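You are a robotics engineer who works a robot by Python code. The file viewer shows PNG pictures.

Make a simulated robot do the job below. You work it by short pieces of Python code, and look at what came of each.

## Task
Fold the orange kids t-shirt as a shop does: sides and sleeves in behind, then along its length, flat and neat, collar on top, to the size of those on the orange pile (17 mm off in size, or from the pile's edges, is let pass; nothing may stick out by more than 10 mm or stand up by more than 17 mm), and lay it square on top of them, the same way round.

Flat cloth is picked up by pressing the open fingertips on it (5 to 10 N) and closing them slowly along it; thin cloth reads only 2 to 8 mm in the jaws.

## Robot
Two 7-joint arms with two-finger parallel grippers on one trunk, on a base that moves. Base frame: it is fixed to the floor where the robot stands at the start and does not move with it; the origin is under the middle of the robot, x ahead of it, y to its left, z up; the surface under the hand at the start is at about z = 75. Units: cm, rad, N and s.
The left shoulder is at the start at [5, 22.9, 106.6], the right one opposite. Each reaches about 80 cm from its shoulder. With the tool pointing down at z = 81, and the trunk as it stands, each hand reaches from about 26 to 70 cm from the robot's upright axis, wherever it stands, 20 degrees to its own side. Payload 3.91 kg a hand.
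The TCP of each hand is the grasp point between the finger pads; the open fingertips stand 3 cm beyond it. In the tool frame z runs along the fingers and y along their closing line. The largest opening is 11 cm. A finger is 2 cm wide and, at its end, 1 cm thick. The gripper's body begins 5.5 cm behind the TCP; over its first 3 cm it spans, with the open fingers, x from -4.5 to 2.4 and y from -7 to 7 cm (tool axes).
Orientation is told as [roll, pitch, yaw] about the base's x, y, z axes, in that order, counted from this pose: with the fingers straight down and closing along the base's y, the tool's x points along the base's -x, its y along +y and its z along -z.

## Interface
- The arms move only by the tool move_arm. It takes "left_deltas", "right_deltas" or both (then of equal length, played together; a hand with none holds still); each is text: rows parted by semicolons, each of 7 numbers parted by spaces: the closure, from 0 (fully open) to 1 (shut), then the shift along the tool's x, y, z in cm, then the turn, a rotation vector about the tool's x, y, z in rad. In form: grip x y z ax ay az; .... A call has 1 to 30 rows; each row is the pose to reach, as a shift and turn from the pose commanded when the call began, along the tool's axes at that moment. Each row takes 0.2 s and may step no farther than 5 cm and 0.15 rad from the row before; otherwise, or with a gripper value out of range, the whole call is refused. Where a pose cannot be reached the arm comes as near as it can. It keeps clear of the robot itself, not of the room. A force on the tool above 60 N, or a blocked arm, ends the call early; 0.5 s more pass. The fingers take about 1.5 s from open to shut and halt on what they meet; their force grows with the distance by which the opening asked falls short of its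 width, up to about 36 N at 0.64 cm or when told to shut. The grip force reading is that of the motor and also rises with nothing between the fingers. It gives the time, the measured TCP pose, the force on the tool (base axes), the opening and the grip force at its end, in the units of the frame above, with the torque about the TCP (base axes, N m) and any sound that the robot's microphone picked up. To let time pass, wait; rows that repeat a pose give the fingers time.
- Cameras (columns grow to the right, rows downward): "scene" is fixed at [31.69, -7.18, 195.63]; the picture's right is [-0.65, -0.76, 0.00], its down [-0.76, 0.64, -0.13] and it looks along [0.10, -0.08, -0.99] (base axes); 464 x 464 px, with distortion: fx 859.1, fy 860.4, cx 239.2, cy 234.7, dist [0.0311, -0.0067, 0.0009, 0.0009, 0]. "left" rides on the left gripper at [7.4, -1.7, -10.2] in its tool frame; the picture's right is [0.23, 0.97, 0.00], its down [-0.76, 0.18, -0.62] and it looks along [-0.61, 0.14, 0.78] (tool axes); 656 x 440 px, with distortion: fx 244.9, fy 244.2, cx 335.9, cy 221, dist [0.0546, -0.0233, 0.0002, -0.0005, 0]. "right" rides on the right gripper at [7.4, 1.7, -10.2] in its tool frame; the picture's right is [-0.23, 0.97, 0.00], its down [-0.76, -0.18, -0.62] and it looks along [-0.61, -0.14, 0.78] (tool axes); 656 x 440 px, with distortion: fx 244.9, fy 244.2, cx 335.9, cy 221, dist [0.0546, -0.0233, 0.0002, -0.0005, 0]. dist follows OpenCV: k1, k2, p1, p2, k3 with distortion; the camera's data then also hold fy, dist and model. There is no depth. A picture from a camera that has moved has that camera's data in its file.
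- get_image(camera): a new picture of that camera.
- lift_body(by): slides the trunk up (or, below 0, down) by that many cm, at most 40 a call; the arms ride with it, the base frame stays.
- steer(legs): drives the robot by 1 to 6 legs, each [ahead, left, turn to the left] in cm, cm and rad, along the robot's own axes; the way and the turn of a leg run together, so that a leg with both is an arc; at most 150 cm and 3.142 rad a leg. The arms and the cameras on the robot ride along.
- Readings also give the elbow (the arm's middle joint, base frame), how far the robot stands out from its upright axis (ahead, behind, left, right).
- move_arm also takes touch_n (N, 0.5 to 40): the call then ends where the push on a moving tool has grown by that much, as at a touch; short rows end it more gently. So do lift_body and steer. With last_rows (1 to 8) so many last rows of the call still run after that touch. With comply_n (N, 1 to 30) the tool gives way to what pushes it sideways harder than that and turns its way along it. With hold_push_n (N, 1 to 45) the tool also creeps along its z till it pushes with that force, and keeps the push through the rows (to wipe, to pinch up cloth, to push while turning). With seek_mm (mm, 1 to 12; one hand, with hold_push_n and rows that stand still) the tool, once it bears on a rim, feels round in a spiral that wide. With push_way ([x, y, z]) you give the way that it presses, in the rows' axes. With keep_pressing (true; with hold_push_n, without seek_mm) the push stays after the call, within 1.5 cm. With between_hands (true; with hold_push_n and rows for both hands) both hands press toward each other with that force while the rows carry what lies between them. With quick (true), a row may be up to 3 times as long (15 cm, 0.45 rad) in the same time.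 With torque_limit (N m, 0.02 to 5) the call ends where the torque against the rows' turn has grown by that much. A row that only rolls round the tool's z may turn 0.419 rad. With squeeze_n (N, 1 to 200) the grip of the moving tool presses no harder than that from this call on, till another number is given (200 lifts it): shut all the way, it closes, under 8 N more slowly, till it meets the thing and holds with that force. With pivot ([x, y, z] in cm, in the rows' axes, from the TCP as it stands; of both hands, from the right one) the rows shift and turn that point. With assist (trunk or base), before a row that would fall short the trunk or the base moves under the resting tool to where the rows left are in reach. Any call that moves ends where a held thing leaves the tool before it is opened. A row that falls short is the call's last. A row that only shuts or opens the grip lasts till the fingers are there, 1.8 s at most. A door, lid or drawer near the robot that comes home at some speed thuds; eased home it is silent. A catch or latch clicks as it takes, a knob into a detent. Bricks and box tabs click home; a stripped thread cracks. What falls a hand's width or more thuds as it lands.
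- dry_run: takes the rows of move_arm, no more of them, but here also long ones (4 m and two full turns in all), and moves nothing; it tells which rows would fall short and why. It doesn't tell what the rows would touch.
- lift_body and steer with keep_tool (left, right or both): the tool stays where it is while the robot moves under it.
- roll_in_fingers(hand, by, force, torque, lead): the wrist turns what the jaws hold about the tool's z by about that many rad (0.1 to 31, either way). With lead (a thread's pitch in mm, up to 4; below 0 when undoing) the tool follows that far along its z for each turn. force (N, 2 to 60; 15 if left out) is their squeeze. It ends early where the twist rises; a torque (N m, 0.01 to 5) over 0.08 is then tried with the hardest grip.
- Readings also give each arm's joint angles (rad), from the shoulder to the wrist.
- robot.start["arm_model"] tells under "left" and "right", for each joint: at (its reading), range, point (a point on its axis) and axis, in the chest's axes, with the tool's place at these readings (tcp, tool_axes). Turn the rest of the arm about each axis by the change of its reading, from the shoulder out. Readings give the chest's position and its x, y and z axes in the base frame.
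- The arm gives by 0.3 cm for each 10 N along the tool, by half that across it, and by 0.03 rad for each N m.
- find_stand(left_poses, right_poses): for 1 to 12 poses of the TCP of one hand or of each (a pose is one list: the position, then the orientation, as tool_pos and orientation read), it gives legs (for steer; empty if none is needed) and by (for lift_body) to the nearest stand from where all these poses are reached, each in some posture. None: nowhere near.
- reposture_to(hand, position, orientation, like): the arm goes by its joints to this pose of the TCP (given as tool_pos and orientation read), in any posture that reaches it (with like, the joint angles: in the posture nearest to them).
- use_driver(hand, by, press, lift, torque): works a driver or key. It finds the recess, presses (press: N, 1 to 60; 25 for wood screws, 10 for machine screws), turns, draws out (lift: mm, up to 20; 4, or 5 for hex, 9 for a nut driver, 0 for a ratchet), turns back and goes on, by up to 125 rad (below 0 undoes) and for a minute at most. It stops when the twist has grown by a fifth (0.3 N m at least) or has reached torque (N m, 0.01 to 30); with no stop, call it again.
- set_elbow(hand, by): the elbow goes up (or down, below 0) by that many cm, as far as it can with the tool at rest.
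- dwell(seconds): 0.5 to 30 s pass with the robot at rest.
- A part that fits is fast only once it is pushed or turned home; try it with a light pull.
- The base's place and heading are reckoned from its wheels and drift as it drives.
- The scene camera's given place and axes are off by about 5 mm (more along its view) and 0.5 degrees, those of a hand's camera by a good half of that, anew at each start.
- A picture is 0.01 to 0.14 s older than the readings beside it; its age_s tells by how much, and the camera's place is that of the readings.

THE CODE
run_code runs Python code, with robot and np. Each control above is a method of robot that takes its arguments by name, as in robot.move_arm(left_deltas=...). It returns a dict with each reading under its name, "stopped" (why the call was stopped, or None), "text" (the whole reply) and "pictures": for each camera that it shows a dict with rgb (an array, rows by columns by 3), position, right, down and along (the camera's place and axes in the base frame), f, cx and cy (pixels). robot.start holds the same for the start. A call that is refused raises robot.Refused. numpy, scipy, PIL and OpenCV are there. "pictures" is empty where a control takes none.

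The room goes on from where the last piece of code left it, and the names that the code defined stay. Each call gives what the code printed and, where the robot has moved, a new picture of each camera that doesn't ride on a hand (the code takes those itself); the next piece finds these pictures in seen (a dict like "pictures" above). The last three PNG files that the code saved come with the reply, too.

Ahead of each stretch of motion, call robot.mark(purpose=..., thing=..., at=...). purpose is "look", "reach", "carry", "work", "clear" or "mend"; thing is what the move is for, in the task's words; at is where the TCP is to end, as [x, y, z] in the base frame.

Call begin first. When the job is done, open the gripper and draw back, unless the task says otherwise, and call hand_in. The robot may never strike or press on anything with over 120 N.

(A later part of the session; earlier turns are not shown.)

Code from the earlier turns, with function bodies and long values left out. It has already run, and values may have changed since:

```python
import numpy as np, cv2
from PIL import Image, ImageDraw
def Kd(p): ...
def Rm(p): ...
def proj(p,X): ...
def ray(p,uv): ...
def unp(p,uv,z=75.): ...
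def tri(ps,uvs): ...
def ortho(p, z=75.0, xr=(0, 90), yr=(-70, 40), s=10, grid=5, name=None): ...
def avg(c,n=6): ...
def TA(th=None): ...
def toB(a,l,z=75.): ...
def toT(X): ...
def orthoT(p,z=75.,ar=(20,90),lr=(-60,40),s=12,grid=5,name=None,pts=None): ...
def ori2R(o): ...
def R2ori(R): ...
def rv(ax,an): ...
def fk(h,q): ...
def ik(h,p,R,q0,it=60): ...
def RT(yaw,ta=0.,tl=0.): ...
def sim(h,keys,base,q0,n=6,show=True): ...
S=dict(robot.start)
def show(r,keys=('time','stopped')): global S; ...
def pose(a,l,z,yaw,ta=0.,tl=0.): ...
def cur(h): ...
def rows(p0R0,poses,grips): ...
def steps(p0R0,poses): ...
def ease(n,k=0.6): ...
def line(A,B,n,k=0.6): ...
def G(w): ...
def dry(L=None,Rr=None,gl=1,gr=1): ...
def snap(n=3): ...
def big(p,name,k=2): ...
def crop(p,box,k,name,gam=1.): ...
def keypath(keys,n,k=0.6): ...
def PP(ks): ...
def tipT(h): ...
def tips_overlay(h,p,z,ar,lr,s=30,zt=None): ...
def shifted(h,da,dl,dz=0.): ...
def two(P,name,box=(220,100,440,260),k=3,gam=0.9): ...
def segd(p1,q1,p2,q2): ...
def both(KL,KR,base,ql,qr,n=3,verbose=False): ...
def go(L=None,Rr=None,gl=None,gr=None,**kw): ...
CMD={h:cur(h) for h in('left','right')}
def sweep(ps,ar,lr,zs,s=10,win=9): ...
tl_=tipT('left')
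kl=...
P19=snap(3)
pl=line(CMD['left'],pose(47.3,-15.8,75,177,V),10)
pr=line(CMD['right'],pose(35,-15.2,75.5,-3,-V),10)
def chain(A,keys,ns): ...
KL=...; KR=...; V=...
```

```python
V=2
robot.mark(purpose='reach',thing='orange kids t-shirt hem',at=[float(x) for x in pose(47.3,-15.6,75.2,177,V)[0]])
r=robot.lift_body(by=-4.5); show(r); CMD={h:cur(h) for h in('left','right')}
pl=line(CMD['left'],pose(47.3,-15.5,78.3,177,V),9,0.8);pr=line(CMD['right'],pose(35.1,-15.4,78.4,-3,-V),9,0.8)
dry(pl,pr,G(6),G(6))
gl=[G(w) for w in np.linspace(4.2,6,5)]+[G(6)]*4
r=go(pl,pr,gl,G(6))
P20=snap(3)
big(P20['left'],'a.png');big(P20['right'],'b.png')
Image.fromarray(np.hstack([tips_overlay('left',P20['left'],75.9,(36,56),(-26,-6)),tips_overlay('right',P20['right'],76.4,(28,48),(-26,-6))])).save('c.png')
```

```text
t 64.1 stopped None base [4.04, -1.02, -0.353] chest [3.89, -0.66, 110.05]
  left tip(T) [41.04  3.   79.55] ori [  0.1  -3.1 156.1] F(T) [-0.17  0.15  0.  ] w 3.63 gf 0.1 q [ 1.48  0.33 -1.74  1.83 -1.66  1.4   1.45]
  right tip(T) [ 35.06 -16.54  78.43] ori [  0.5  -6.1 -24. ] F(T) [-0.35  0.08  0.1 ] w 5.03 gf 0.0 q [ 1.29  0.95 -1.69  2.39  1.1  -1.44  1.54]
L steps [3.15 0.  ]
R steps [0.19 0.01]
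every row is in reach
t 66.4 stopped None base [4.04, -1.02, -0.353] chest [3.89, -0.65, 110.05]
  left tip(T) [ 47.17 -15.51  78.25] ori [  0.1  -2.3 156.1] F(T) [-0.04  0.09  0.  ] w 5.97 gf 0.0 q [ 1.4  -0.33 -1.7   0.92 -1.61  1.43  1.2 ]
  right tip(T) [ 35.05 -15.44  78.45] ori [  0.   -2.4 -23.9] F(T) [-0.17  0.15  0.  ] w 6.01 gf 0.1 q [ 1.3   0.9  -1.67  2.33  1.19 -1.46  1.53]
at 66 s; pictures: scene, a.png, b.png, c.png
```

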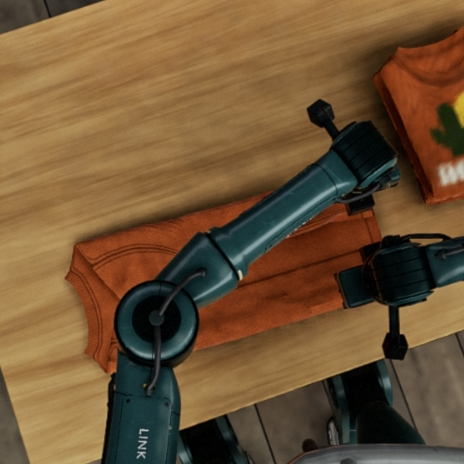

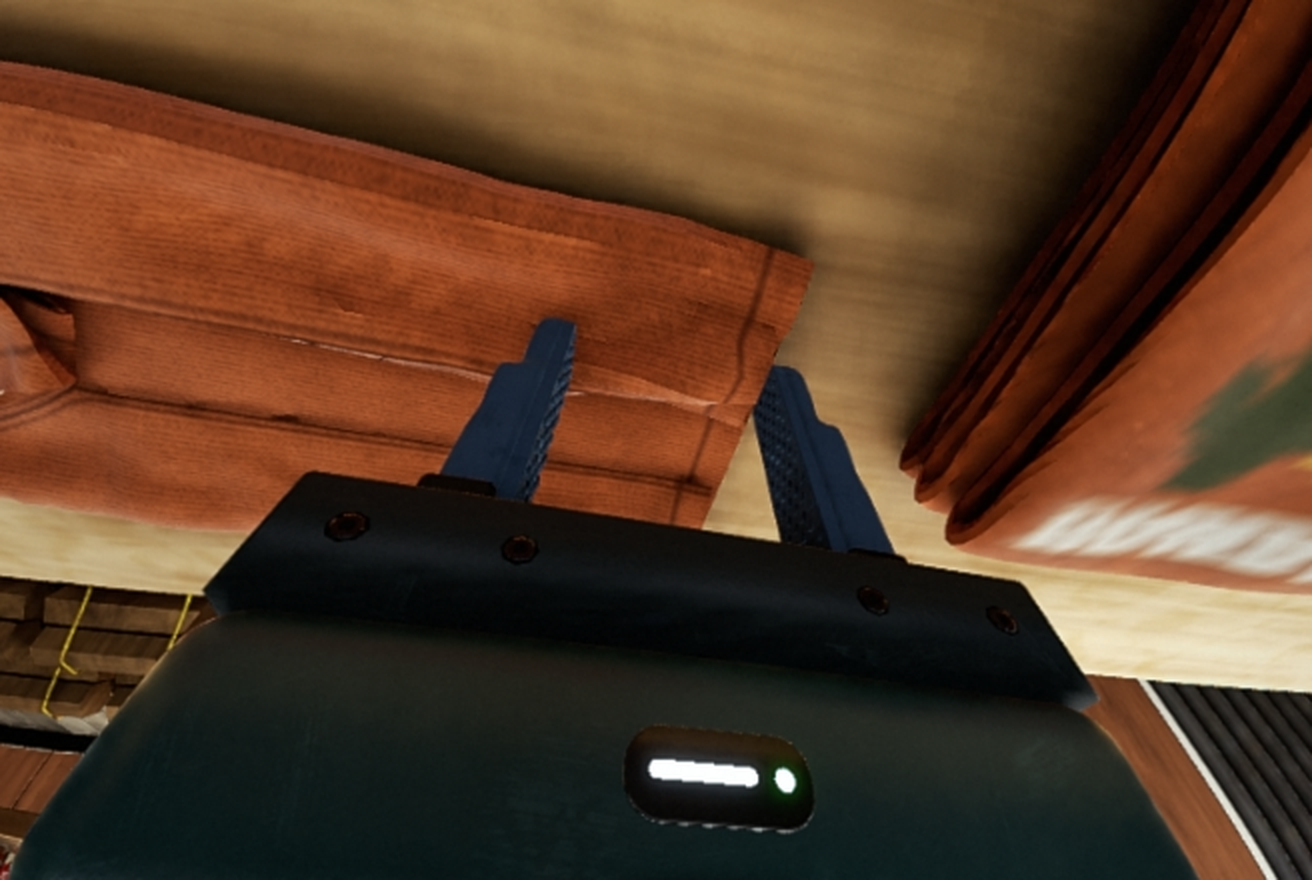

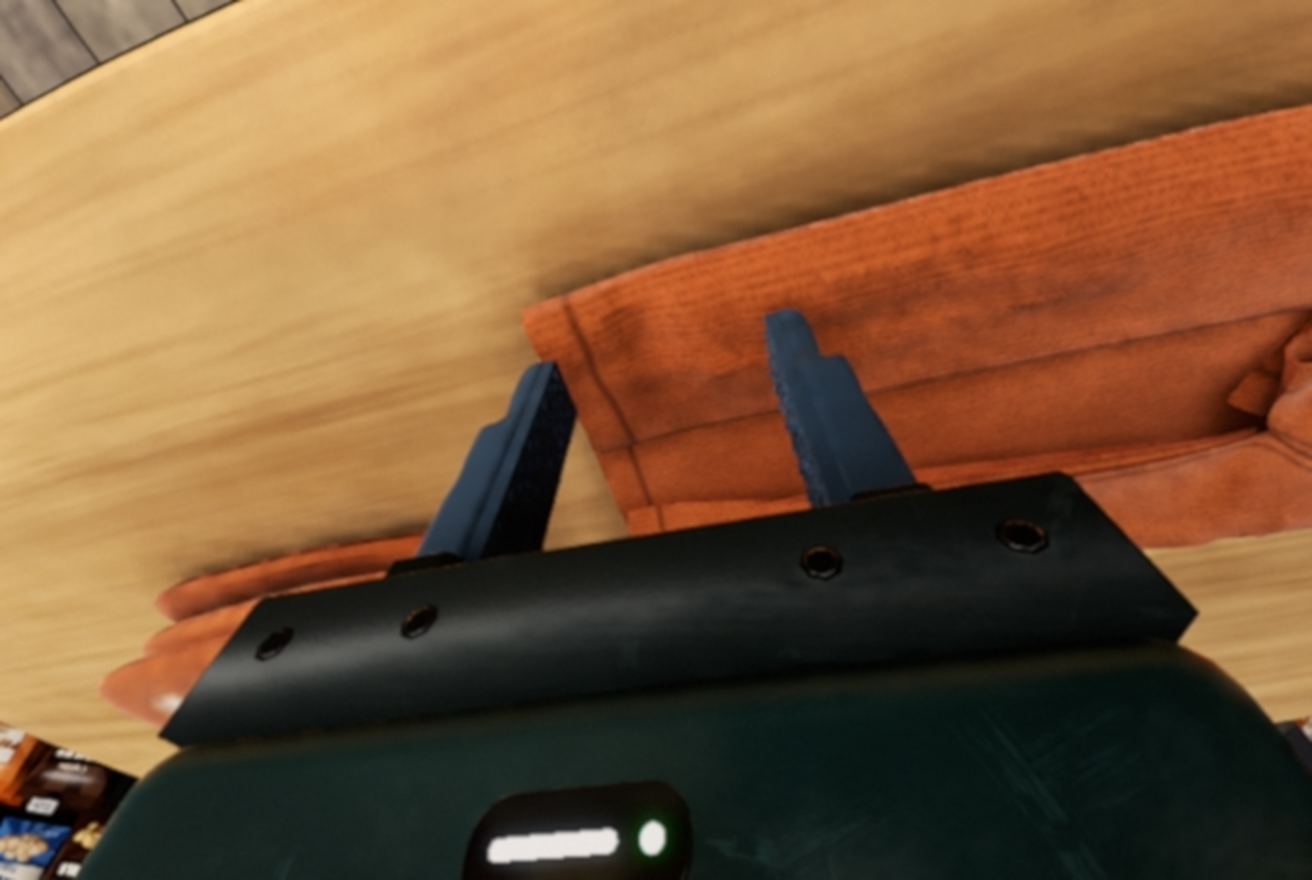

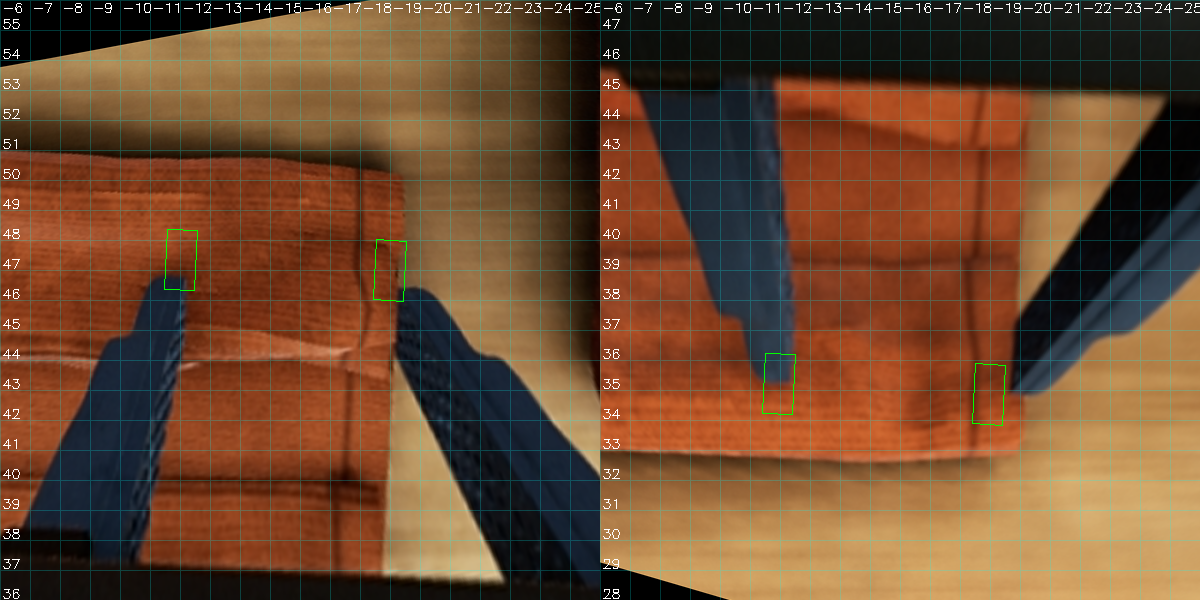

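```python
robot.mark(purpose='reach',thing='orange kids t-shirt hem',at=[float(x) for x in pose(47.6,-15.1,75.2,177,V)[0]])
pl=line(CMD['left'],pose(47.6,-15.1,76.1,177,V),3);pr=line(CMD['right'],pose(35.3,-15.6,76.7,-3,-V),3)
r=go(pl,pr,G(6),G(6))
r=go([CMD['left']]*6,[CMD['right']]*6,G(6),G(6),hold_push_n=8)
P21=snap(2); two(P21,'a.png',(220,90,450,250),3)
```

```text
t 67.4 stopped None base [4.04, -1.02, -0.353] chest [3.88, -0.66, 110.05]
  left tip(T) [ 47.66 -15.1   76.12] ori [  0.2  -1.7 156. ] F(T) [-0.05  0.41  0.1 ] w 5.97 gf 0.1 q [ 1.37 -0.33 -1.73  0.89 -1.64  1.39  1.18]
  right tip(T) [ 35.32 -15.52  76.68] ori [  0.1  -2.  -23.9] F(T) [-0.13  0.06 -0.1 ] w 6.01 gf 0.0 q [ 1.26  0.89 -1.69  2.3   1.15 -1.43  1.51]
t 68.9 stopped None base [4.04, -1.02, -0.353] chest [3.83, -0.62, 110.07]
  left tip(T) [ 47.68 -15.11  75.19] ori [  0.2  -1.6 156. ] F(T) [-0.11  0.28  8.5 ] w 6.01 gf 0.3 q [ 1.35 -0.34 -1.74  0.87 -1.64  1.37  1.17]
  right tip(T) [ 35.29 -15.57  75.62] ori [ -0.2  -2.  -23.9] F(T) [-0.17 -0.39  8.1 ] w 6.04 gf 0.1 q [ 1.24  0.88 -1.71  2.28  1.12 -1.42  1.51]
at 69 s; pictures: scene, a.png
```

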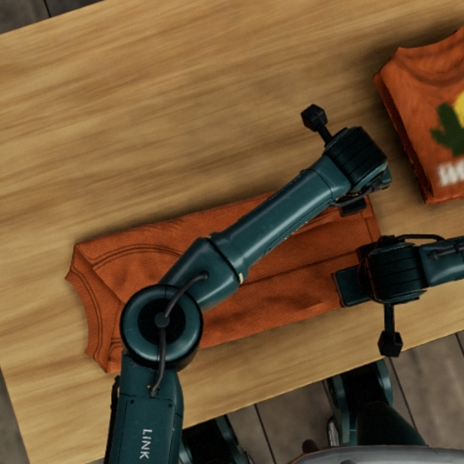

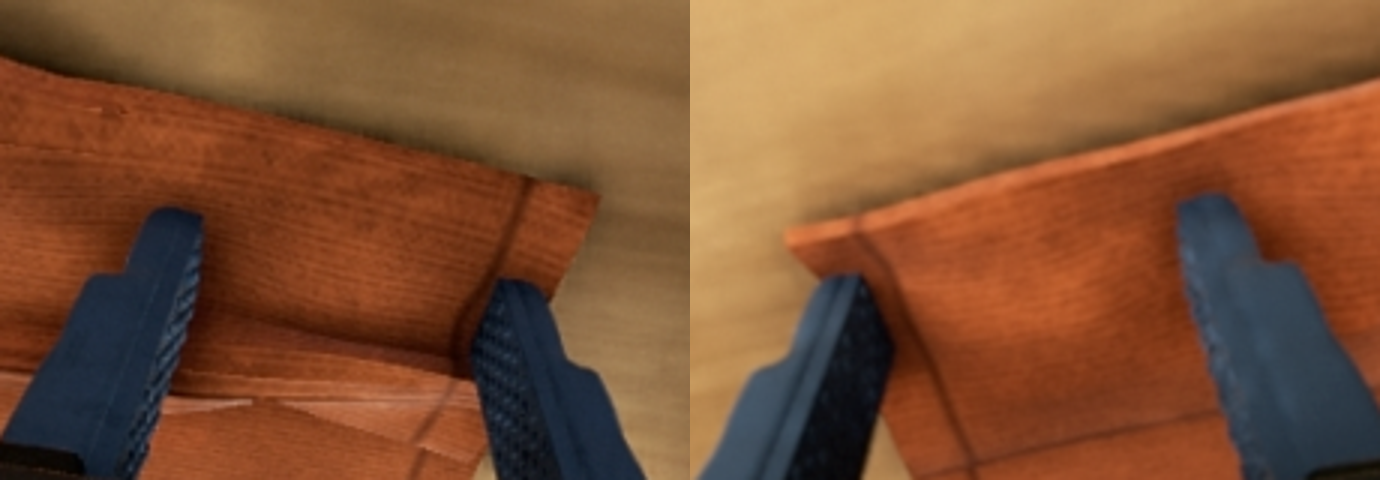

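```python
robot.mark(purpose='work',thing='orange kids t-shirt hem',at=[float(x) for x in cur('left')[0]])
ws=[5.5,5.0,4.5,4.0,3.5,3.0,2.5,2.0,1.5,0]
g=[G(w) for w in ws]
r=go([CMD['left']]*len(g),[CMD['right']]*len(g),g,g,hold_push_n=8)
P22=snap(3); big(P22['left'],'a.png');big(P22['right'],'b.png')
orthoT(P22['scene'],z=75.4,ar=(22,70),lr=(-30,32),s=18,name='c.png')
```

```text
t 77.0 stopped None base [4.04, -1.02, -0.353] chest [3.83, -0.61, 110.05]
  left tip(T) [ 47.65 -15.17  75.21] ori [  0.3  -1.7 155.6] F(T) [-0.29  0.75  8.  ] w 0.82 gf 17.6 q [ 1.35 -0.34 -1.74  0.87 -1.64  1.37  1.16]
  right tip(T) [ 35.36 -15.49  75.59] ori [  0.3  -2.  -24. ] F(T) [0.21 0.29 8.3 ] w 0.74 gf 16.1 q [ 1.23  0.89 -1.7   2.28  1.12 -1.41  1.5 ]
at 77 s; pictures: scene, a.png, b.png, c.png
```

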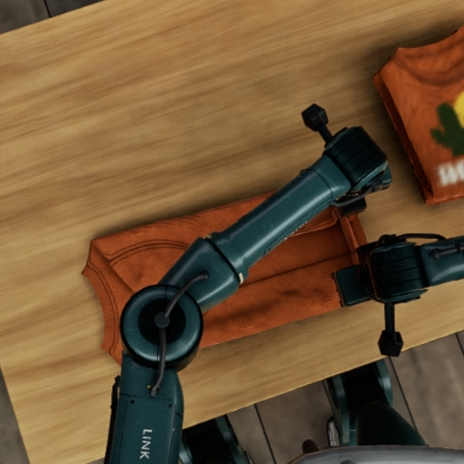

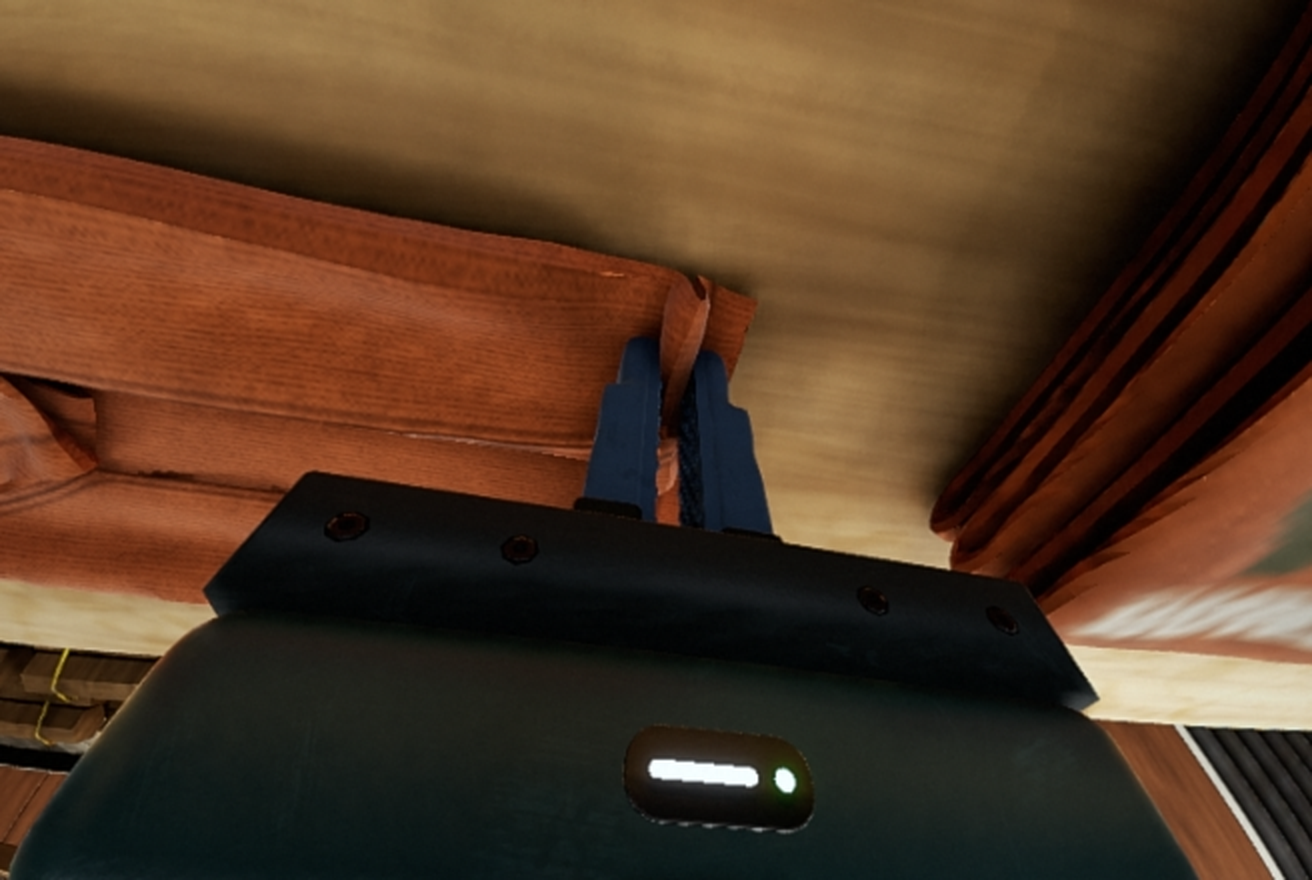

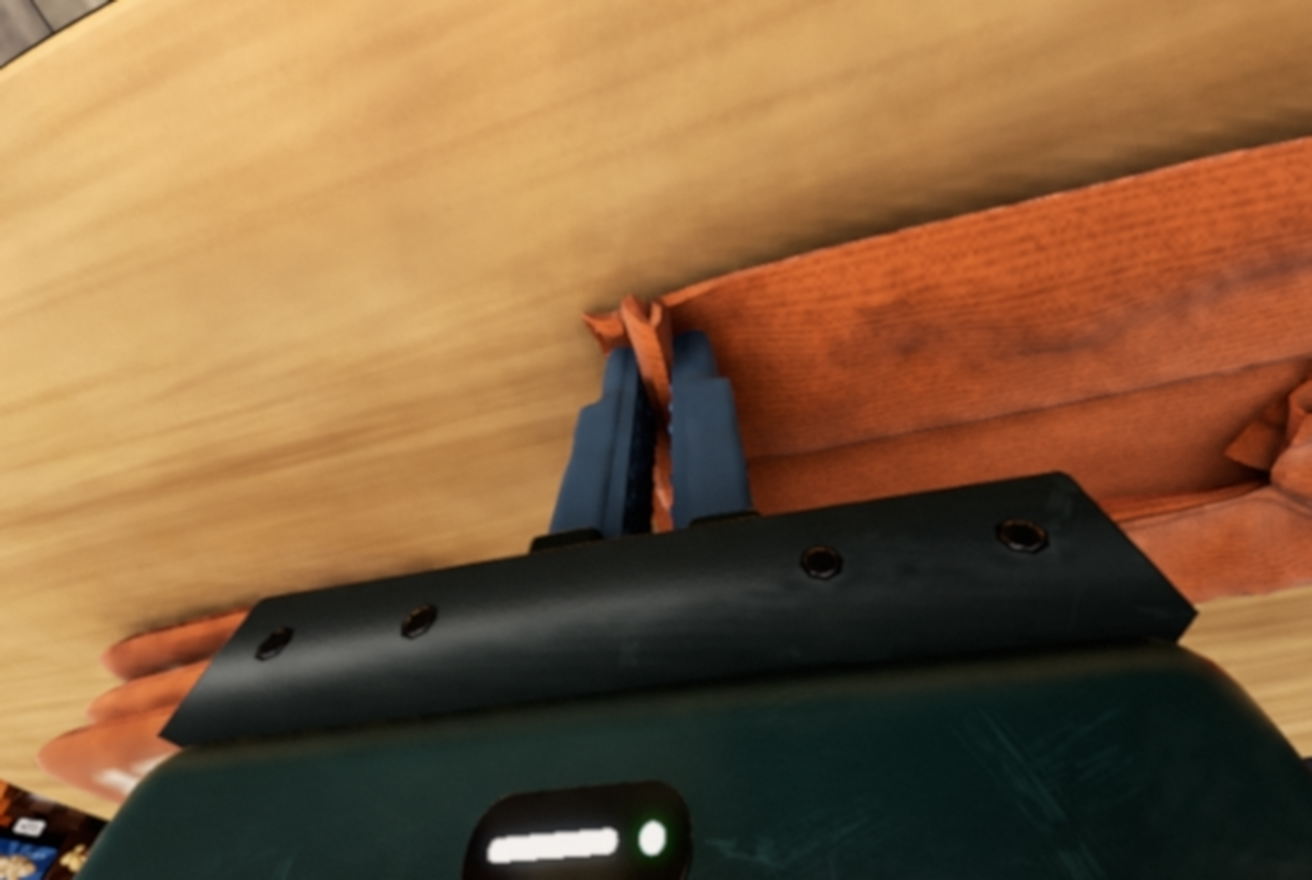

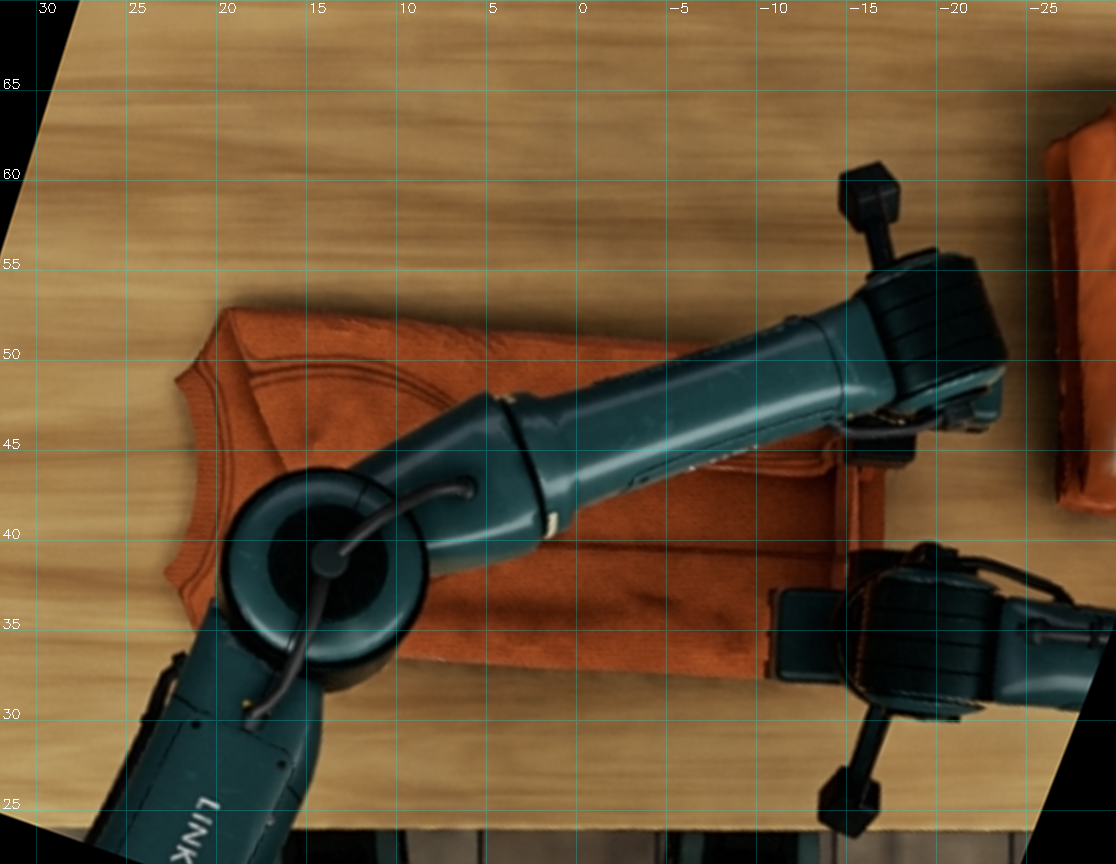

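```python
CMD={h:cur(h) for h in('left','right')}
tl_,tr_=tipT('left'),tipT('right'); print(tl_,tr_)
n=12
pl=line(CMD['left'],pose(47.65,-15.0,94.2,177,V),n,0.9);pr=line(CMD['right'],pose(35.3,-15.35,94.6,-3,-V),n,0.9)
dry(pl,pr)
robot.mark(purpose='work',thing='orange kids t-shirt hem',at=[float(x) for x in pose(48.7,3,78,177,V,20)[0]])
r=go(pl,pr,1,1)
P23=snap(3); big(P23['left'],'a.png');big(P23['right'],'b.png')
orthoT(P23['scene'],z=75.4,ar=(22,70),lr=(-30,32),s=18,name='c.png')
```

```text
[ 47.65 -15.17  75.21] [ 35.36 -15.49  75.59]
L steps [2.37 0.  ]
R steps [2.37 0.  ]
every row is in reach
t 79.9 stopped None base [4.04, -1.02, -0.353] chest [3.89, -0.67, 110.47]
  left tip(T) [ 47.63 -15.03  93.89] ori [  0.  -2. 156.] F(T) [-0.05  0.41 -0.2 ] w 0.82 gf 17.0 q [ 1.67 -0.3  -1.52  0.97 -1.47  1.66  1.22]
  right tip(T) [ 35.36 -15.4   94.29] ori [  0.2  -1.5 -24.1] F(T) [ 0.   0.  -0.5] w 0.74 gf 15.6 q [ 1.6   0.89 -1.36  2.35  1.72 -1.72  1.54]
at 80 s; pictures: scene, a.png, b.png, c.png
```

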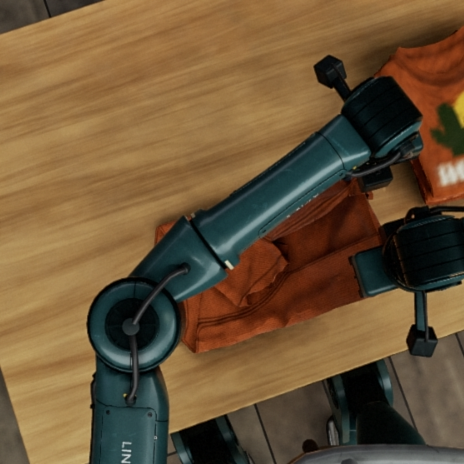

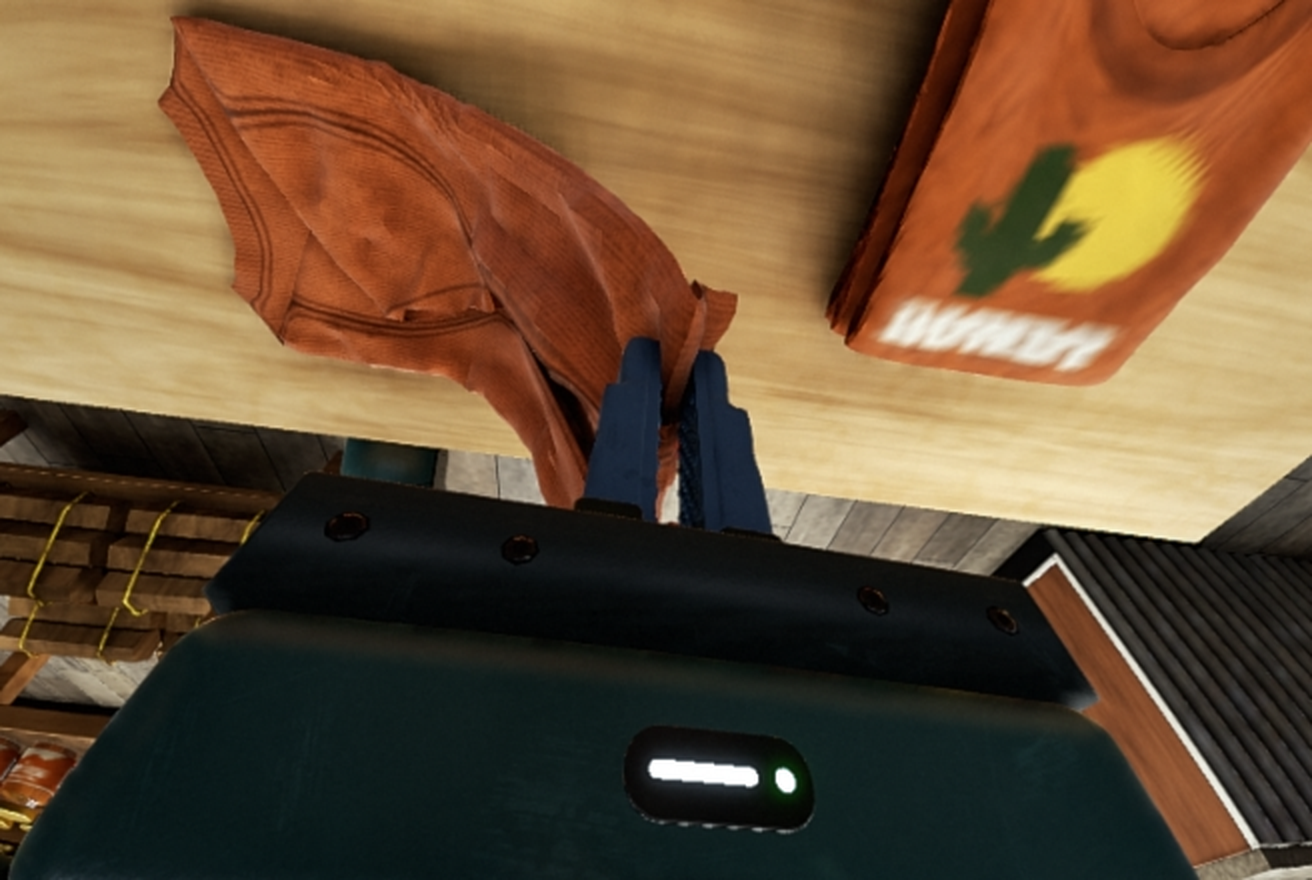

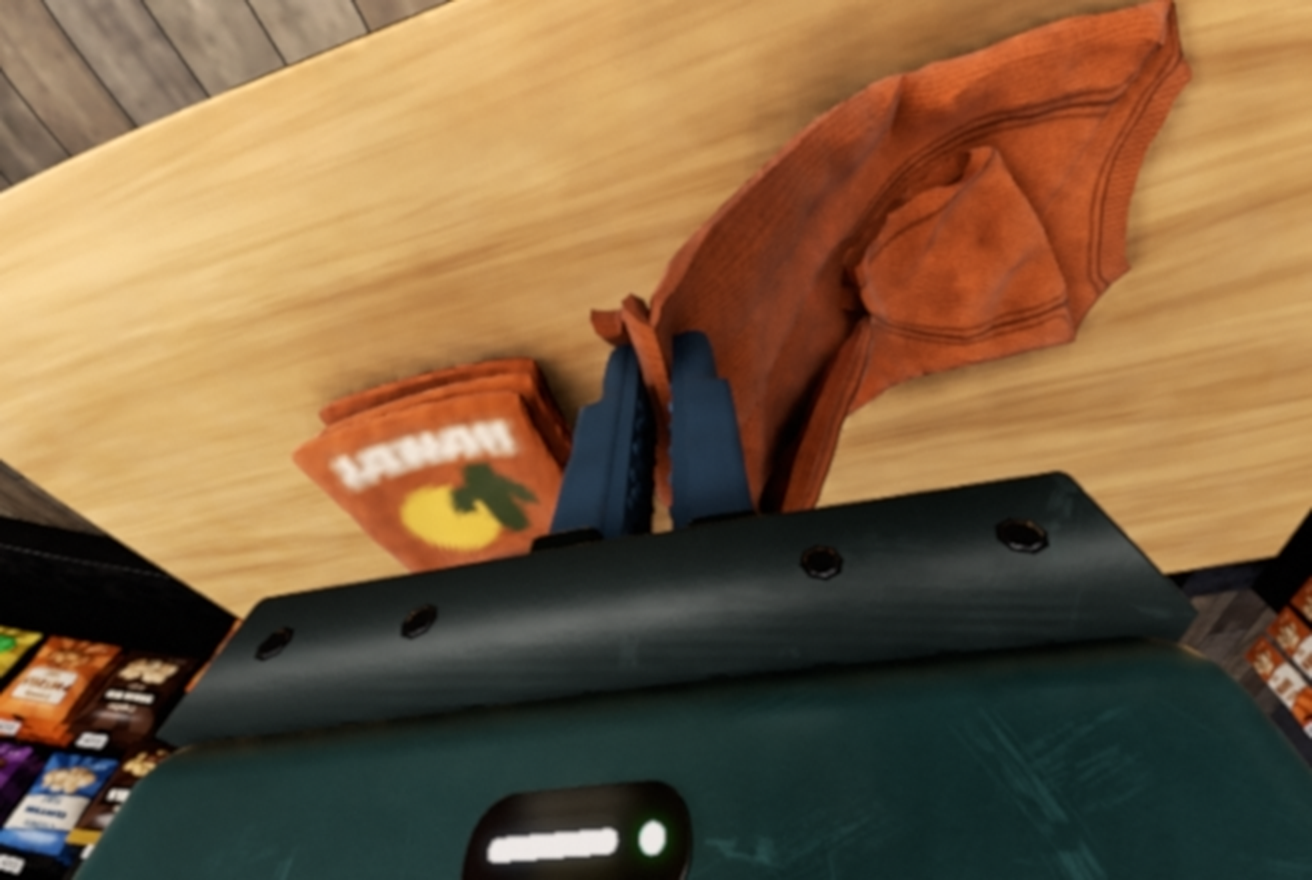

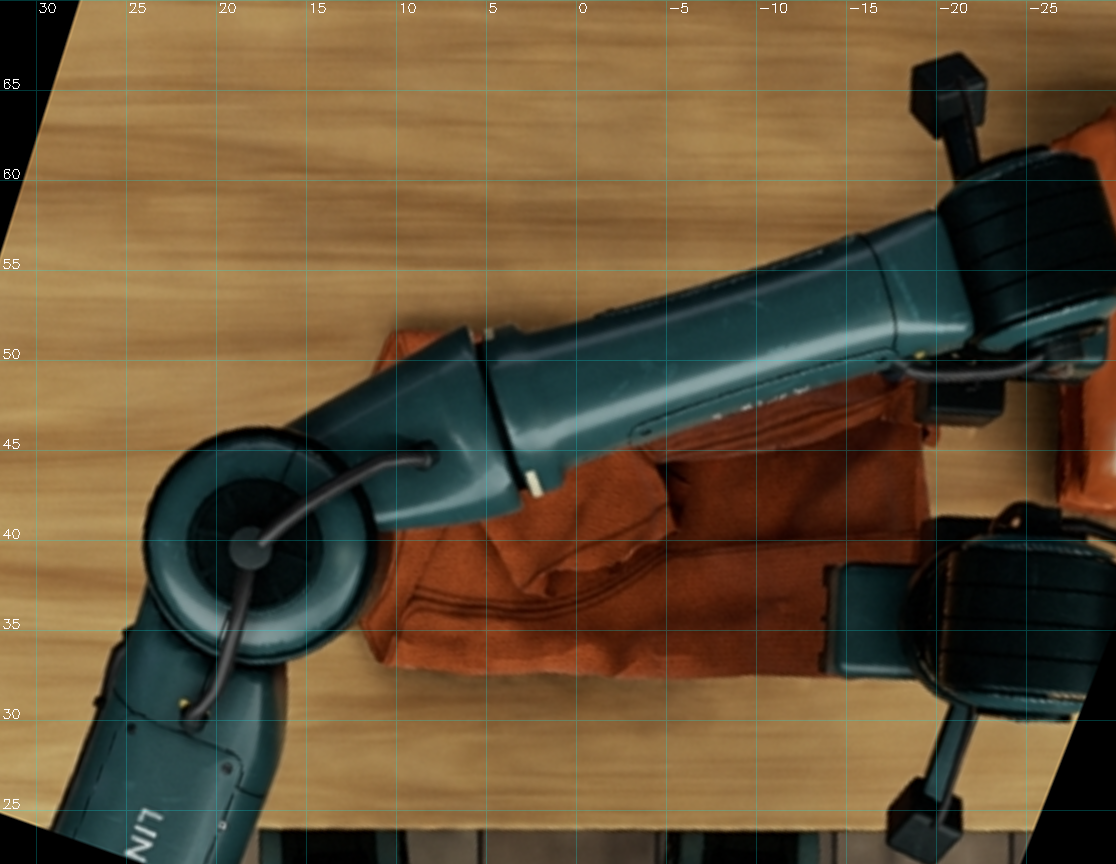

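```python
for h,uvs,z in(('left',[(159/2,104/2),(233/2,288/2),(174/2,17/2),(284/2,344/2)],75.1),('right',[(1127/2,268/2),(1190/2,75/2),(1074/2,342/2),(1170/2,2/2)],75.6)):
    print(h,toT(unp(P23[h],np.array(uvs),z)))
Image.fromarray(np.hstack([orthoT(P23['left'],z=75.1,ar=(28,56),lr=(-14,16),s=22,grid=2),orthoT(P23['right'],z=75.6,ar=(28,56),lr=(-14,16),s=22,grid=2)])).save('a.png')
```

```text
left [[47.05 12.66 75.1 ]
 [36.67 12.7  75.1 ]
 [51.13 10.31 75.1 ]
 [32.79 10.8  75.1 ]]
right [[47.73 11.54 75.6 ]
 [37.33 11.9  75.6 ]
 [52.64  9.51 75.6 ]
 [33.78 10.03 75.6 ]]
at 80 s; pictures: a.png
```

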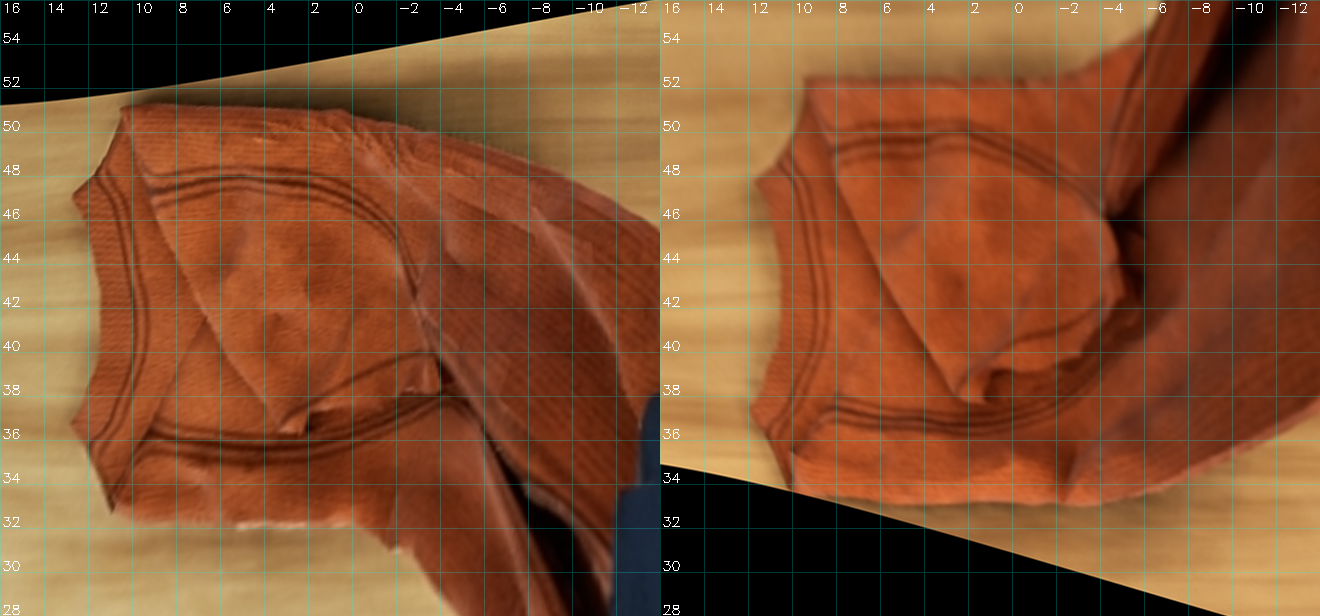

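```python
tl_,tr_=tipT('left'),tipT('right')
prof=[(-13.2,16.2,0.1,1),(-10.5,14.8,0.25,4),(-5,12.5,0.55,10),(0,7.9,0.85,17),(2.3,4.4,1,20),(2.85,3.3,1,20)]
kl=keypath([(*tl_,177,V,0)]+[(47.63+0.87*f,l+0.25,74.8+z,177+1.5*f,V,t) for l,z,f,t in prof],20,0.7)
kr=keypath([(*tr_,-3,-V,0)]+[(35.36+0.84*f,l-0.2-0.2*f,75.25+z,-3+1.5*f,-V,t) for l,z,f,t in prof],20,0.7)
dry(PP(kl),PP(kr))
r=go(PP(kl),PP(kr),1,1)
P24=snap(3); big(P24['left'],'a.png');big(P24['right'],'b.png')
orthoT(P24['scene'],z=75.8,ar=(22,70),lr=(-30,32),s=18,name='c.png')
```

```text
L steps [1.79 0.03]
R steps [1.77 0.03]
every row is in reach
t 84.3 stopped None base [4.05, -1.02, -0.353] chest [3.89, -0.67, 110.44]
  left tip(T) [48.47  3.14 78.15] ori [ 20.   -1.7 157.8] F(T) [-0.37 -0.14 -0.3 ] w 0.78 gf 16.2 q [ 1.29  0.5  -1.57  1.66 -1.64  1.16  1.09]
  right tip(T) [36.32  2.35 78.45] ori [-19.9  -2.7 -22.7] F(T) [-0.13  0.06 -0.2 ] w 0.74 gf 14.9 q [ 1.43 -0.02 -1.81  1.71  1.43 -1.71  1.81]
at 85 s; pictures: scene, a.png, b.png, c.png
```

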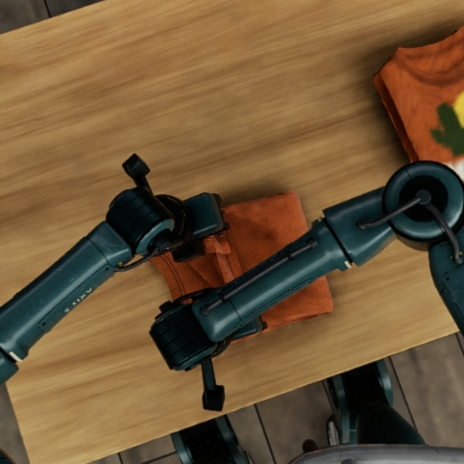

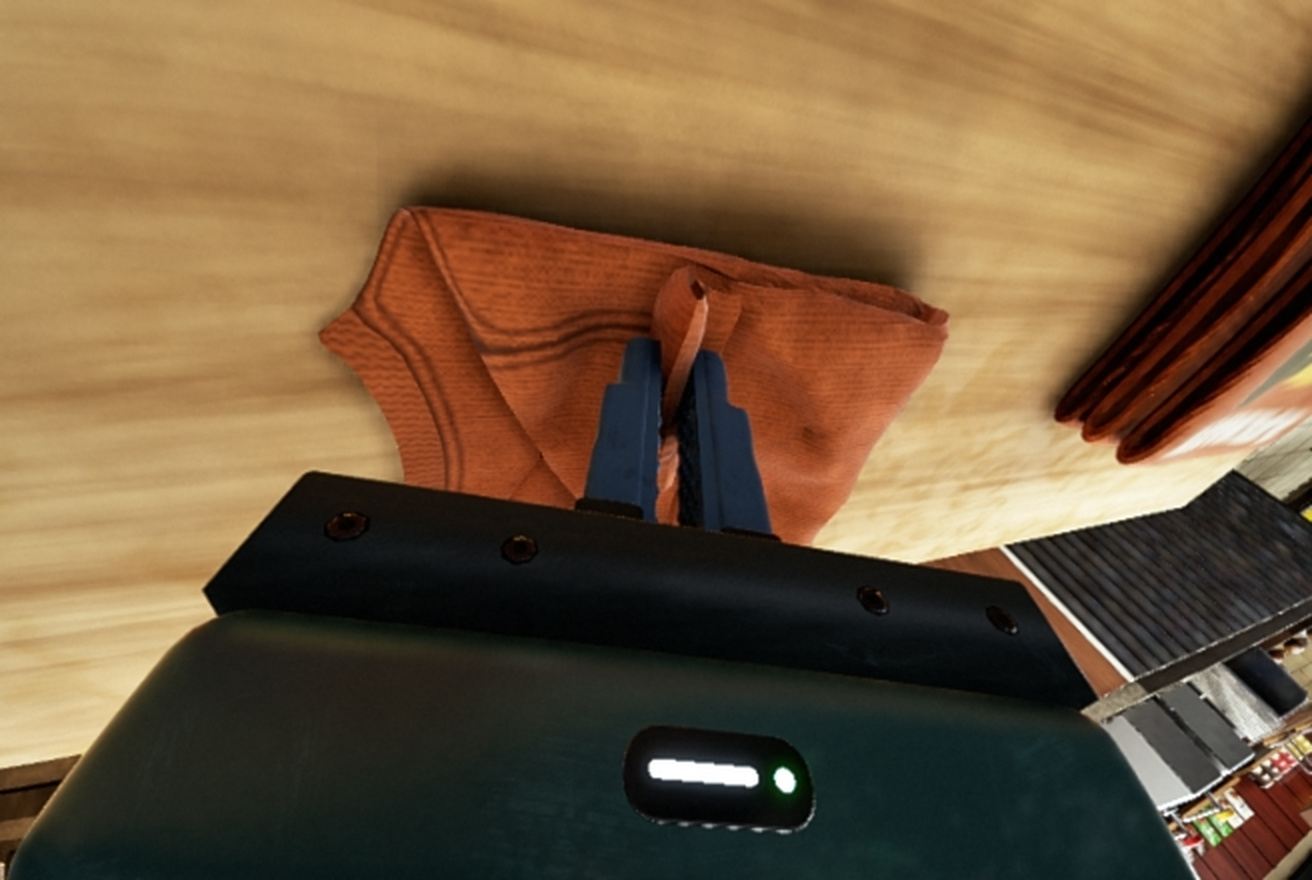

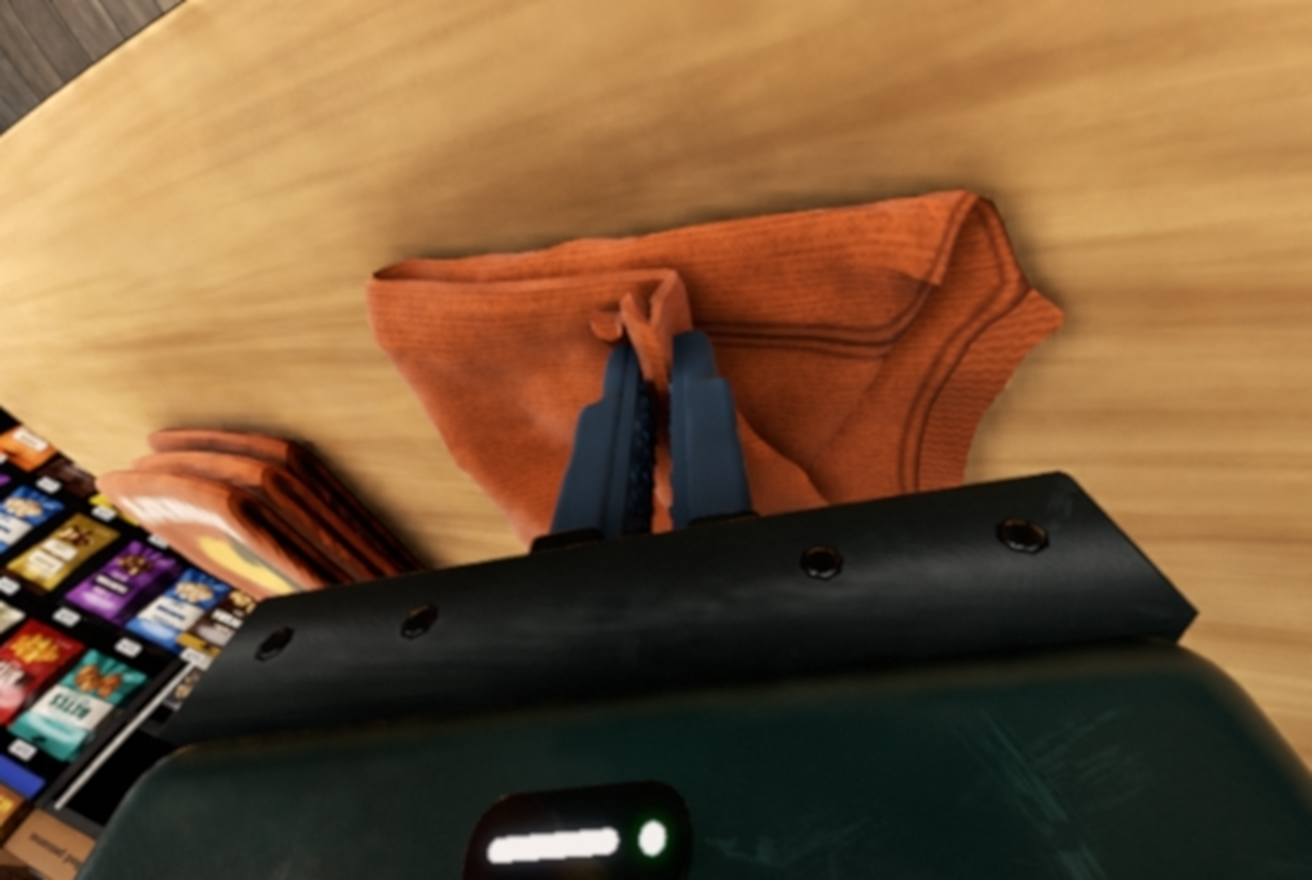

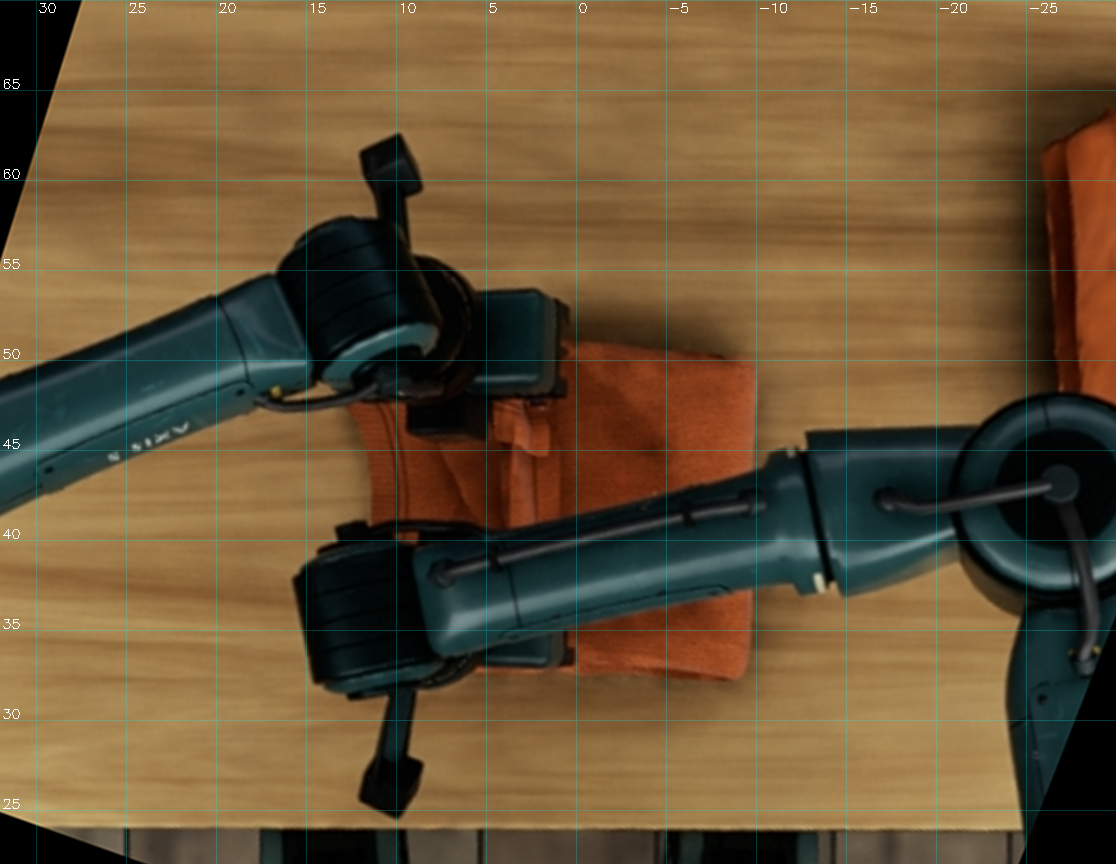

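```python
tl_,tr_=tipT('left'),tipT('right')
n=7
pl=line(CMD['left'],pose(48.5,3.6,78.7,178.5,V,-5),n,0.5);pr=line(CMD['right'],pose(36.3,2.8,79.1,-1.5,-V,-5),n,0.5)
g=[G(w) for w in(2,3.2,4.4,5.5,6.5,7.3,7.5)]
dry(pl,pr,g,g)
robot.mark(purpose='work',thing='orange kids t-shirt hem',at=[float(x) for x in pl[-1][0]])
r=go(pl,pr,g,g)
P25=snap(3); big(P25['left'],'a.png');big(P25['right'],'b.png')
orthoT(P25['scene'],z=76.8,ar=(22,70),lr=(-30,32),s=18,name='c.png')
```

```text
L steps [0.2  0.08]
R steps [0.21 0.08]
every row is in reach
t 87.2 stopped None base [4.05, -1.02, -0.353] chest [3.88, -0.67, 110.42]
  left tip(T) [48.45  3.57 78.62] ori [ -5.1  -1.9 157.7] F(T) [ 0.08  0.35 -0.3 ] w 7.33 gf 0.1 q [ 1.43  0.24 -1.7   1.51 -1.69  1.49  1.26]
  right tip(T) [36.29  2.85 79.12] ori [  4.9  -2.  -22.2] F(T) [-0.02 -0.22  0.  ] w 7.6 gf 0.0 q [ 1.39  0.29 -1.72  2.    1.27 -1.39  1.78]
at 90 s; pictures: scene, a.png, b.png, c.png
```

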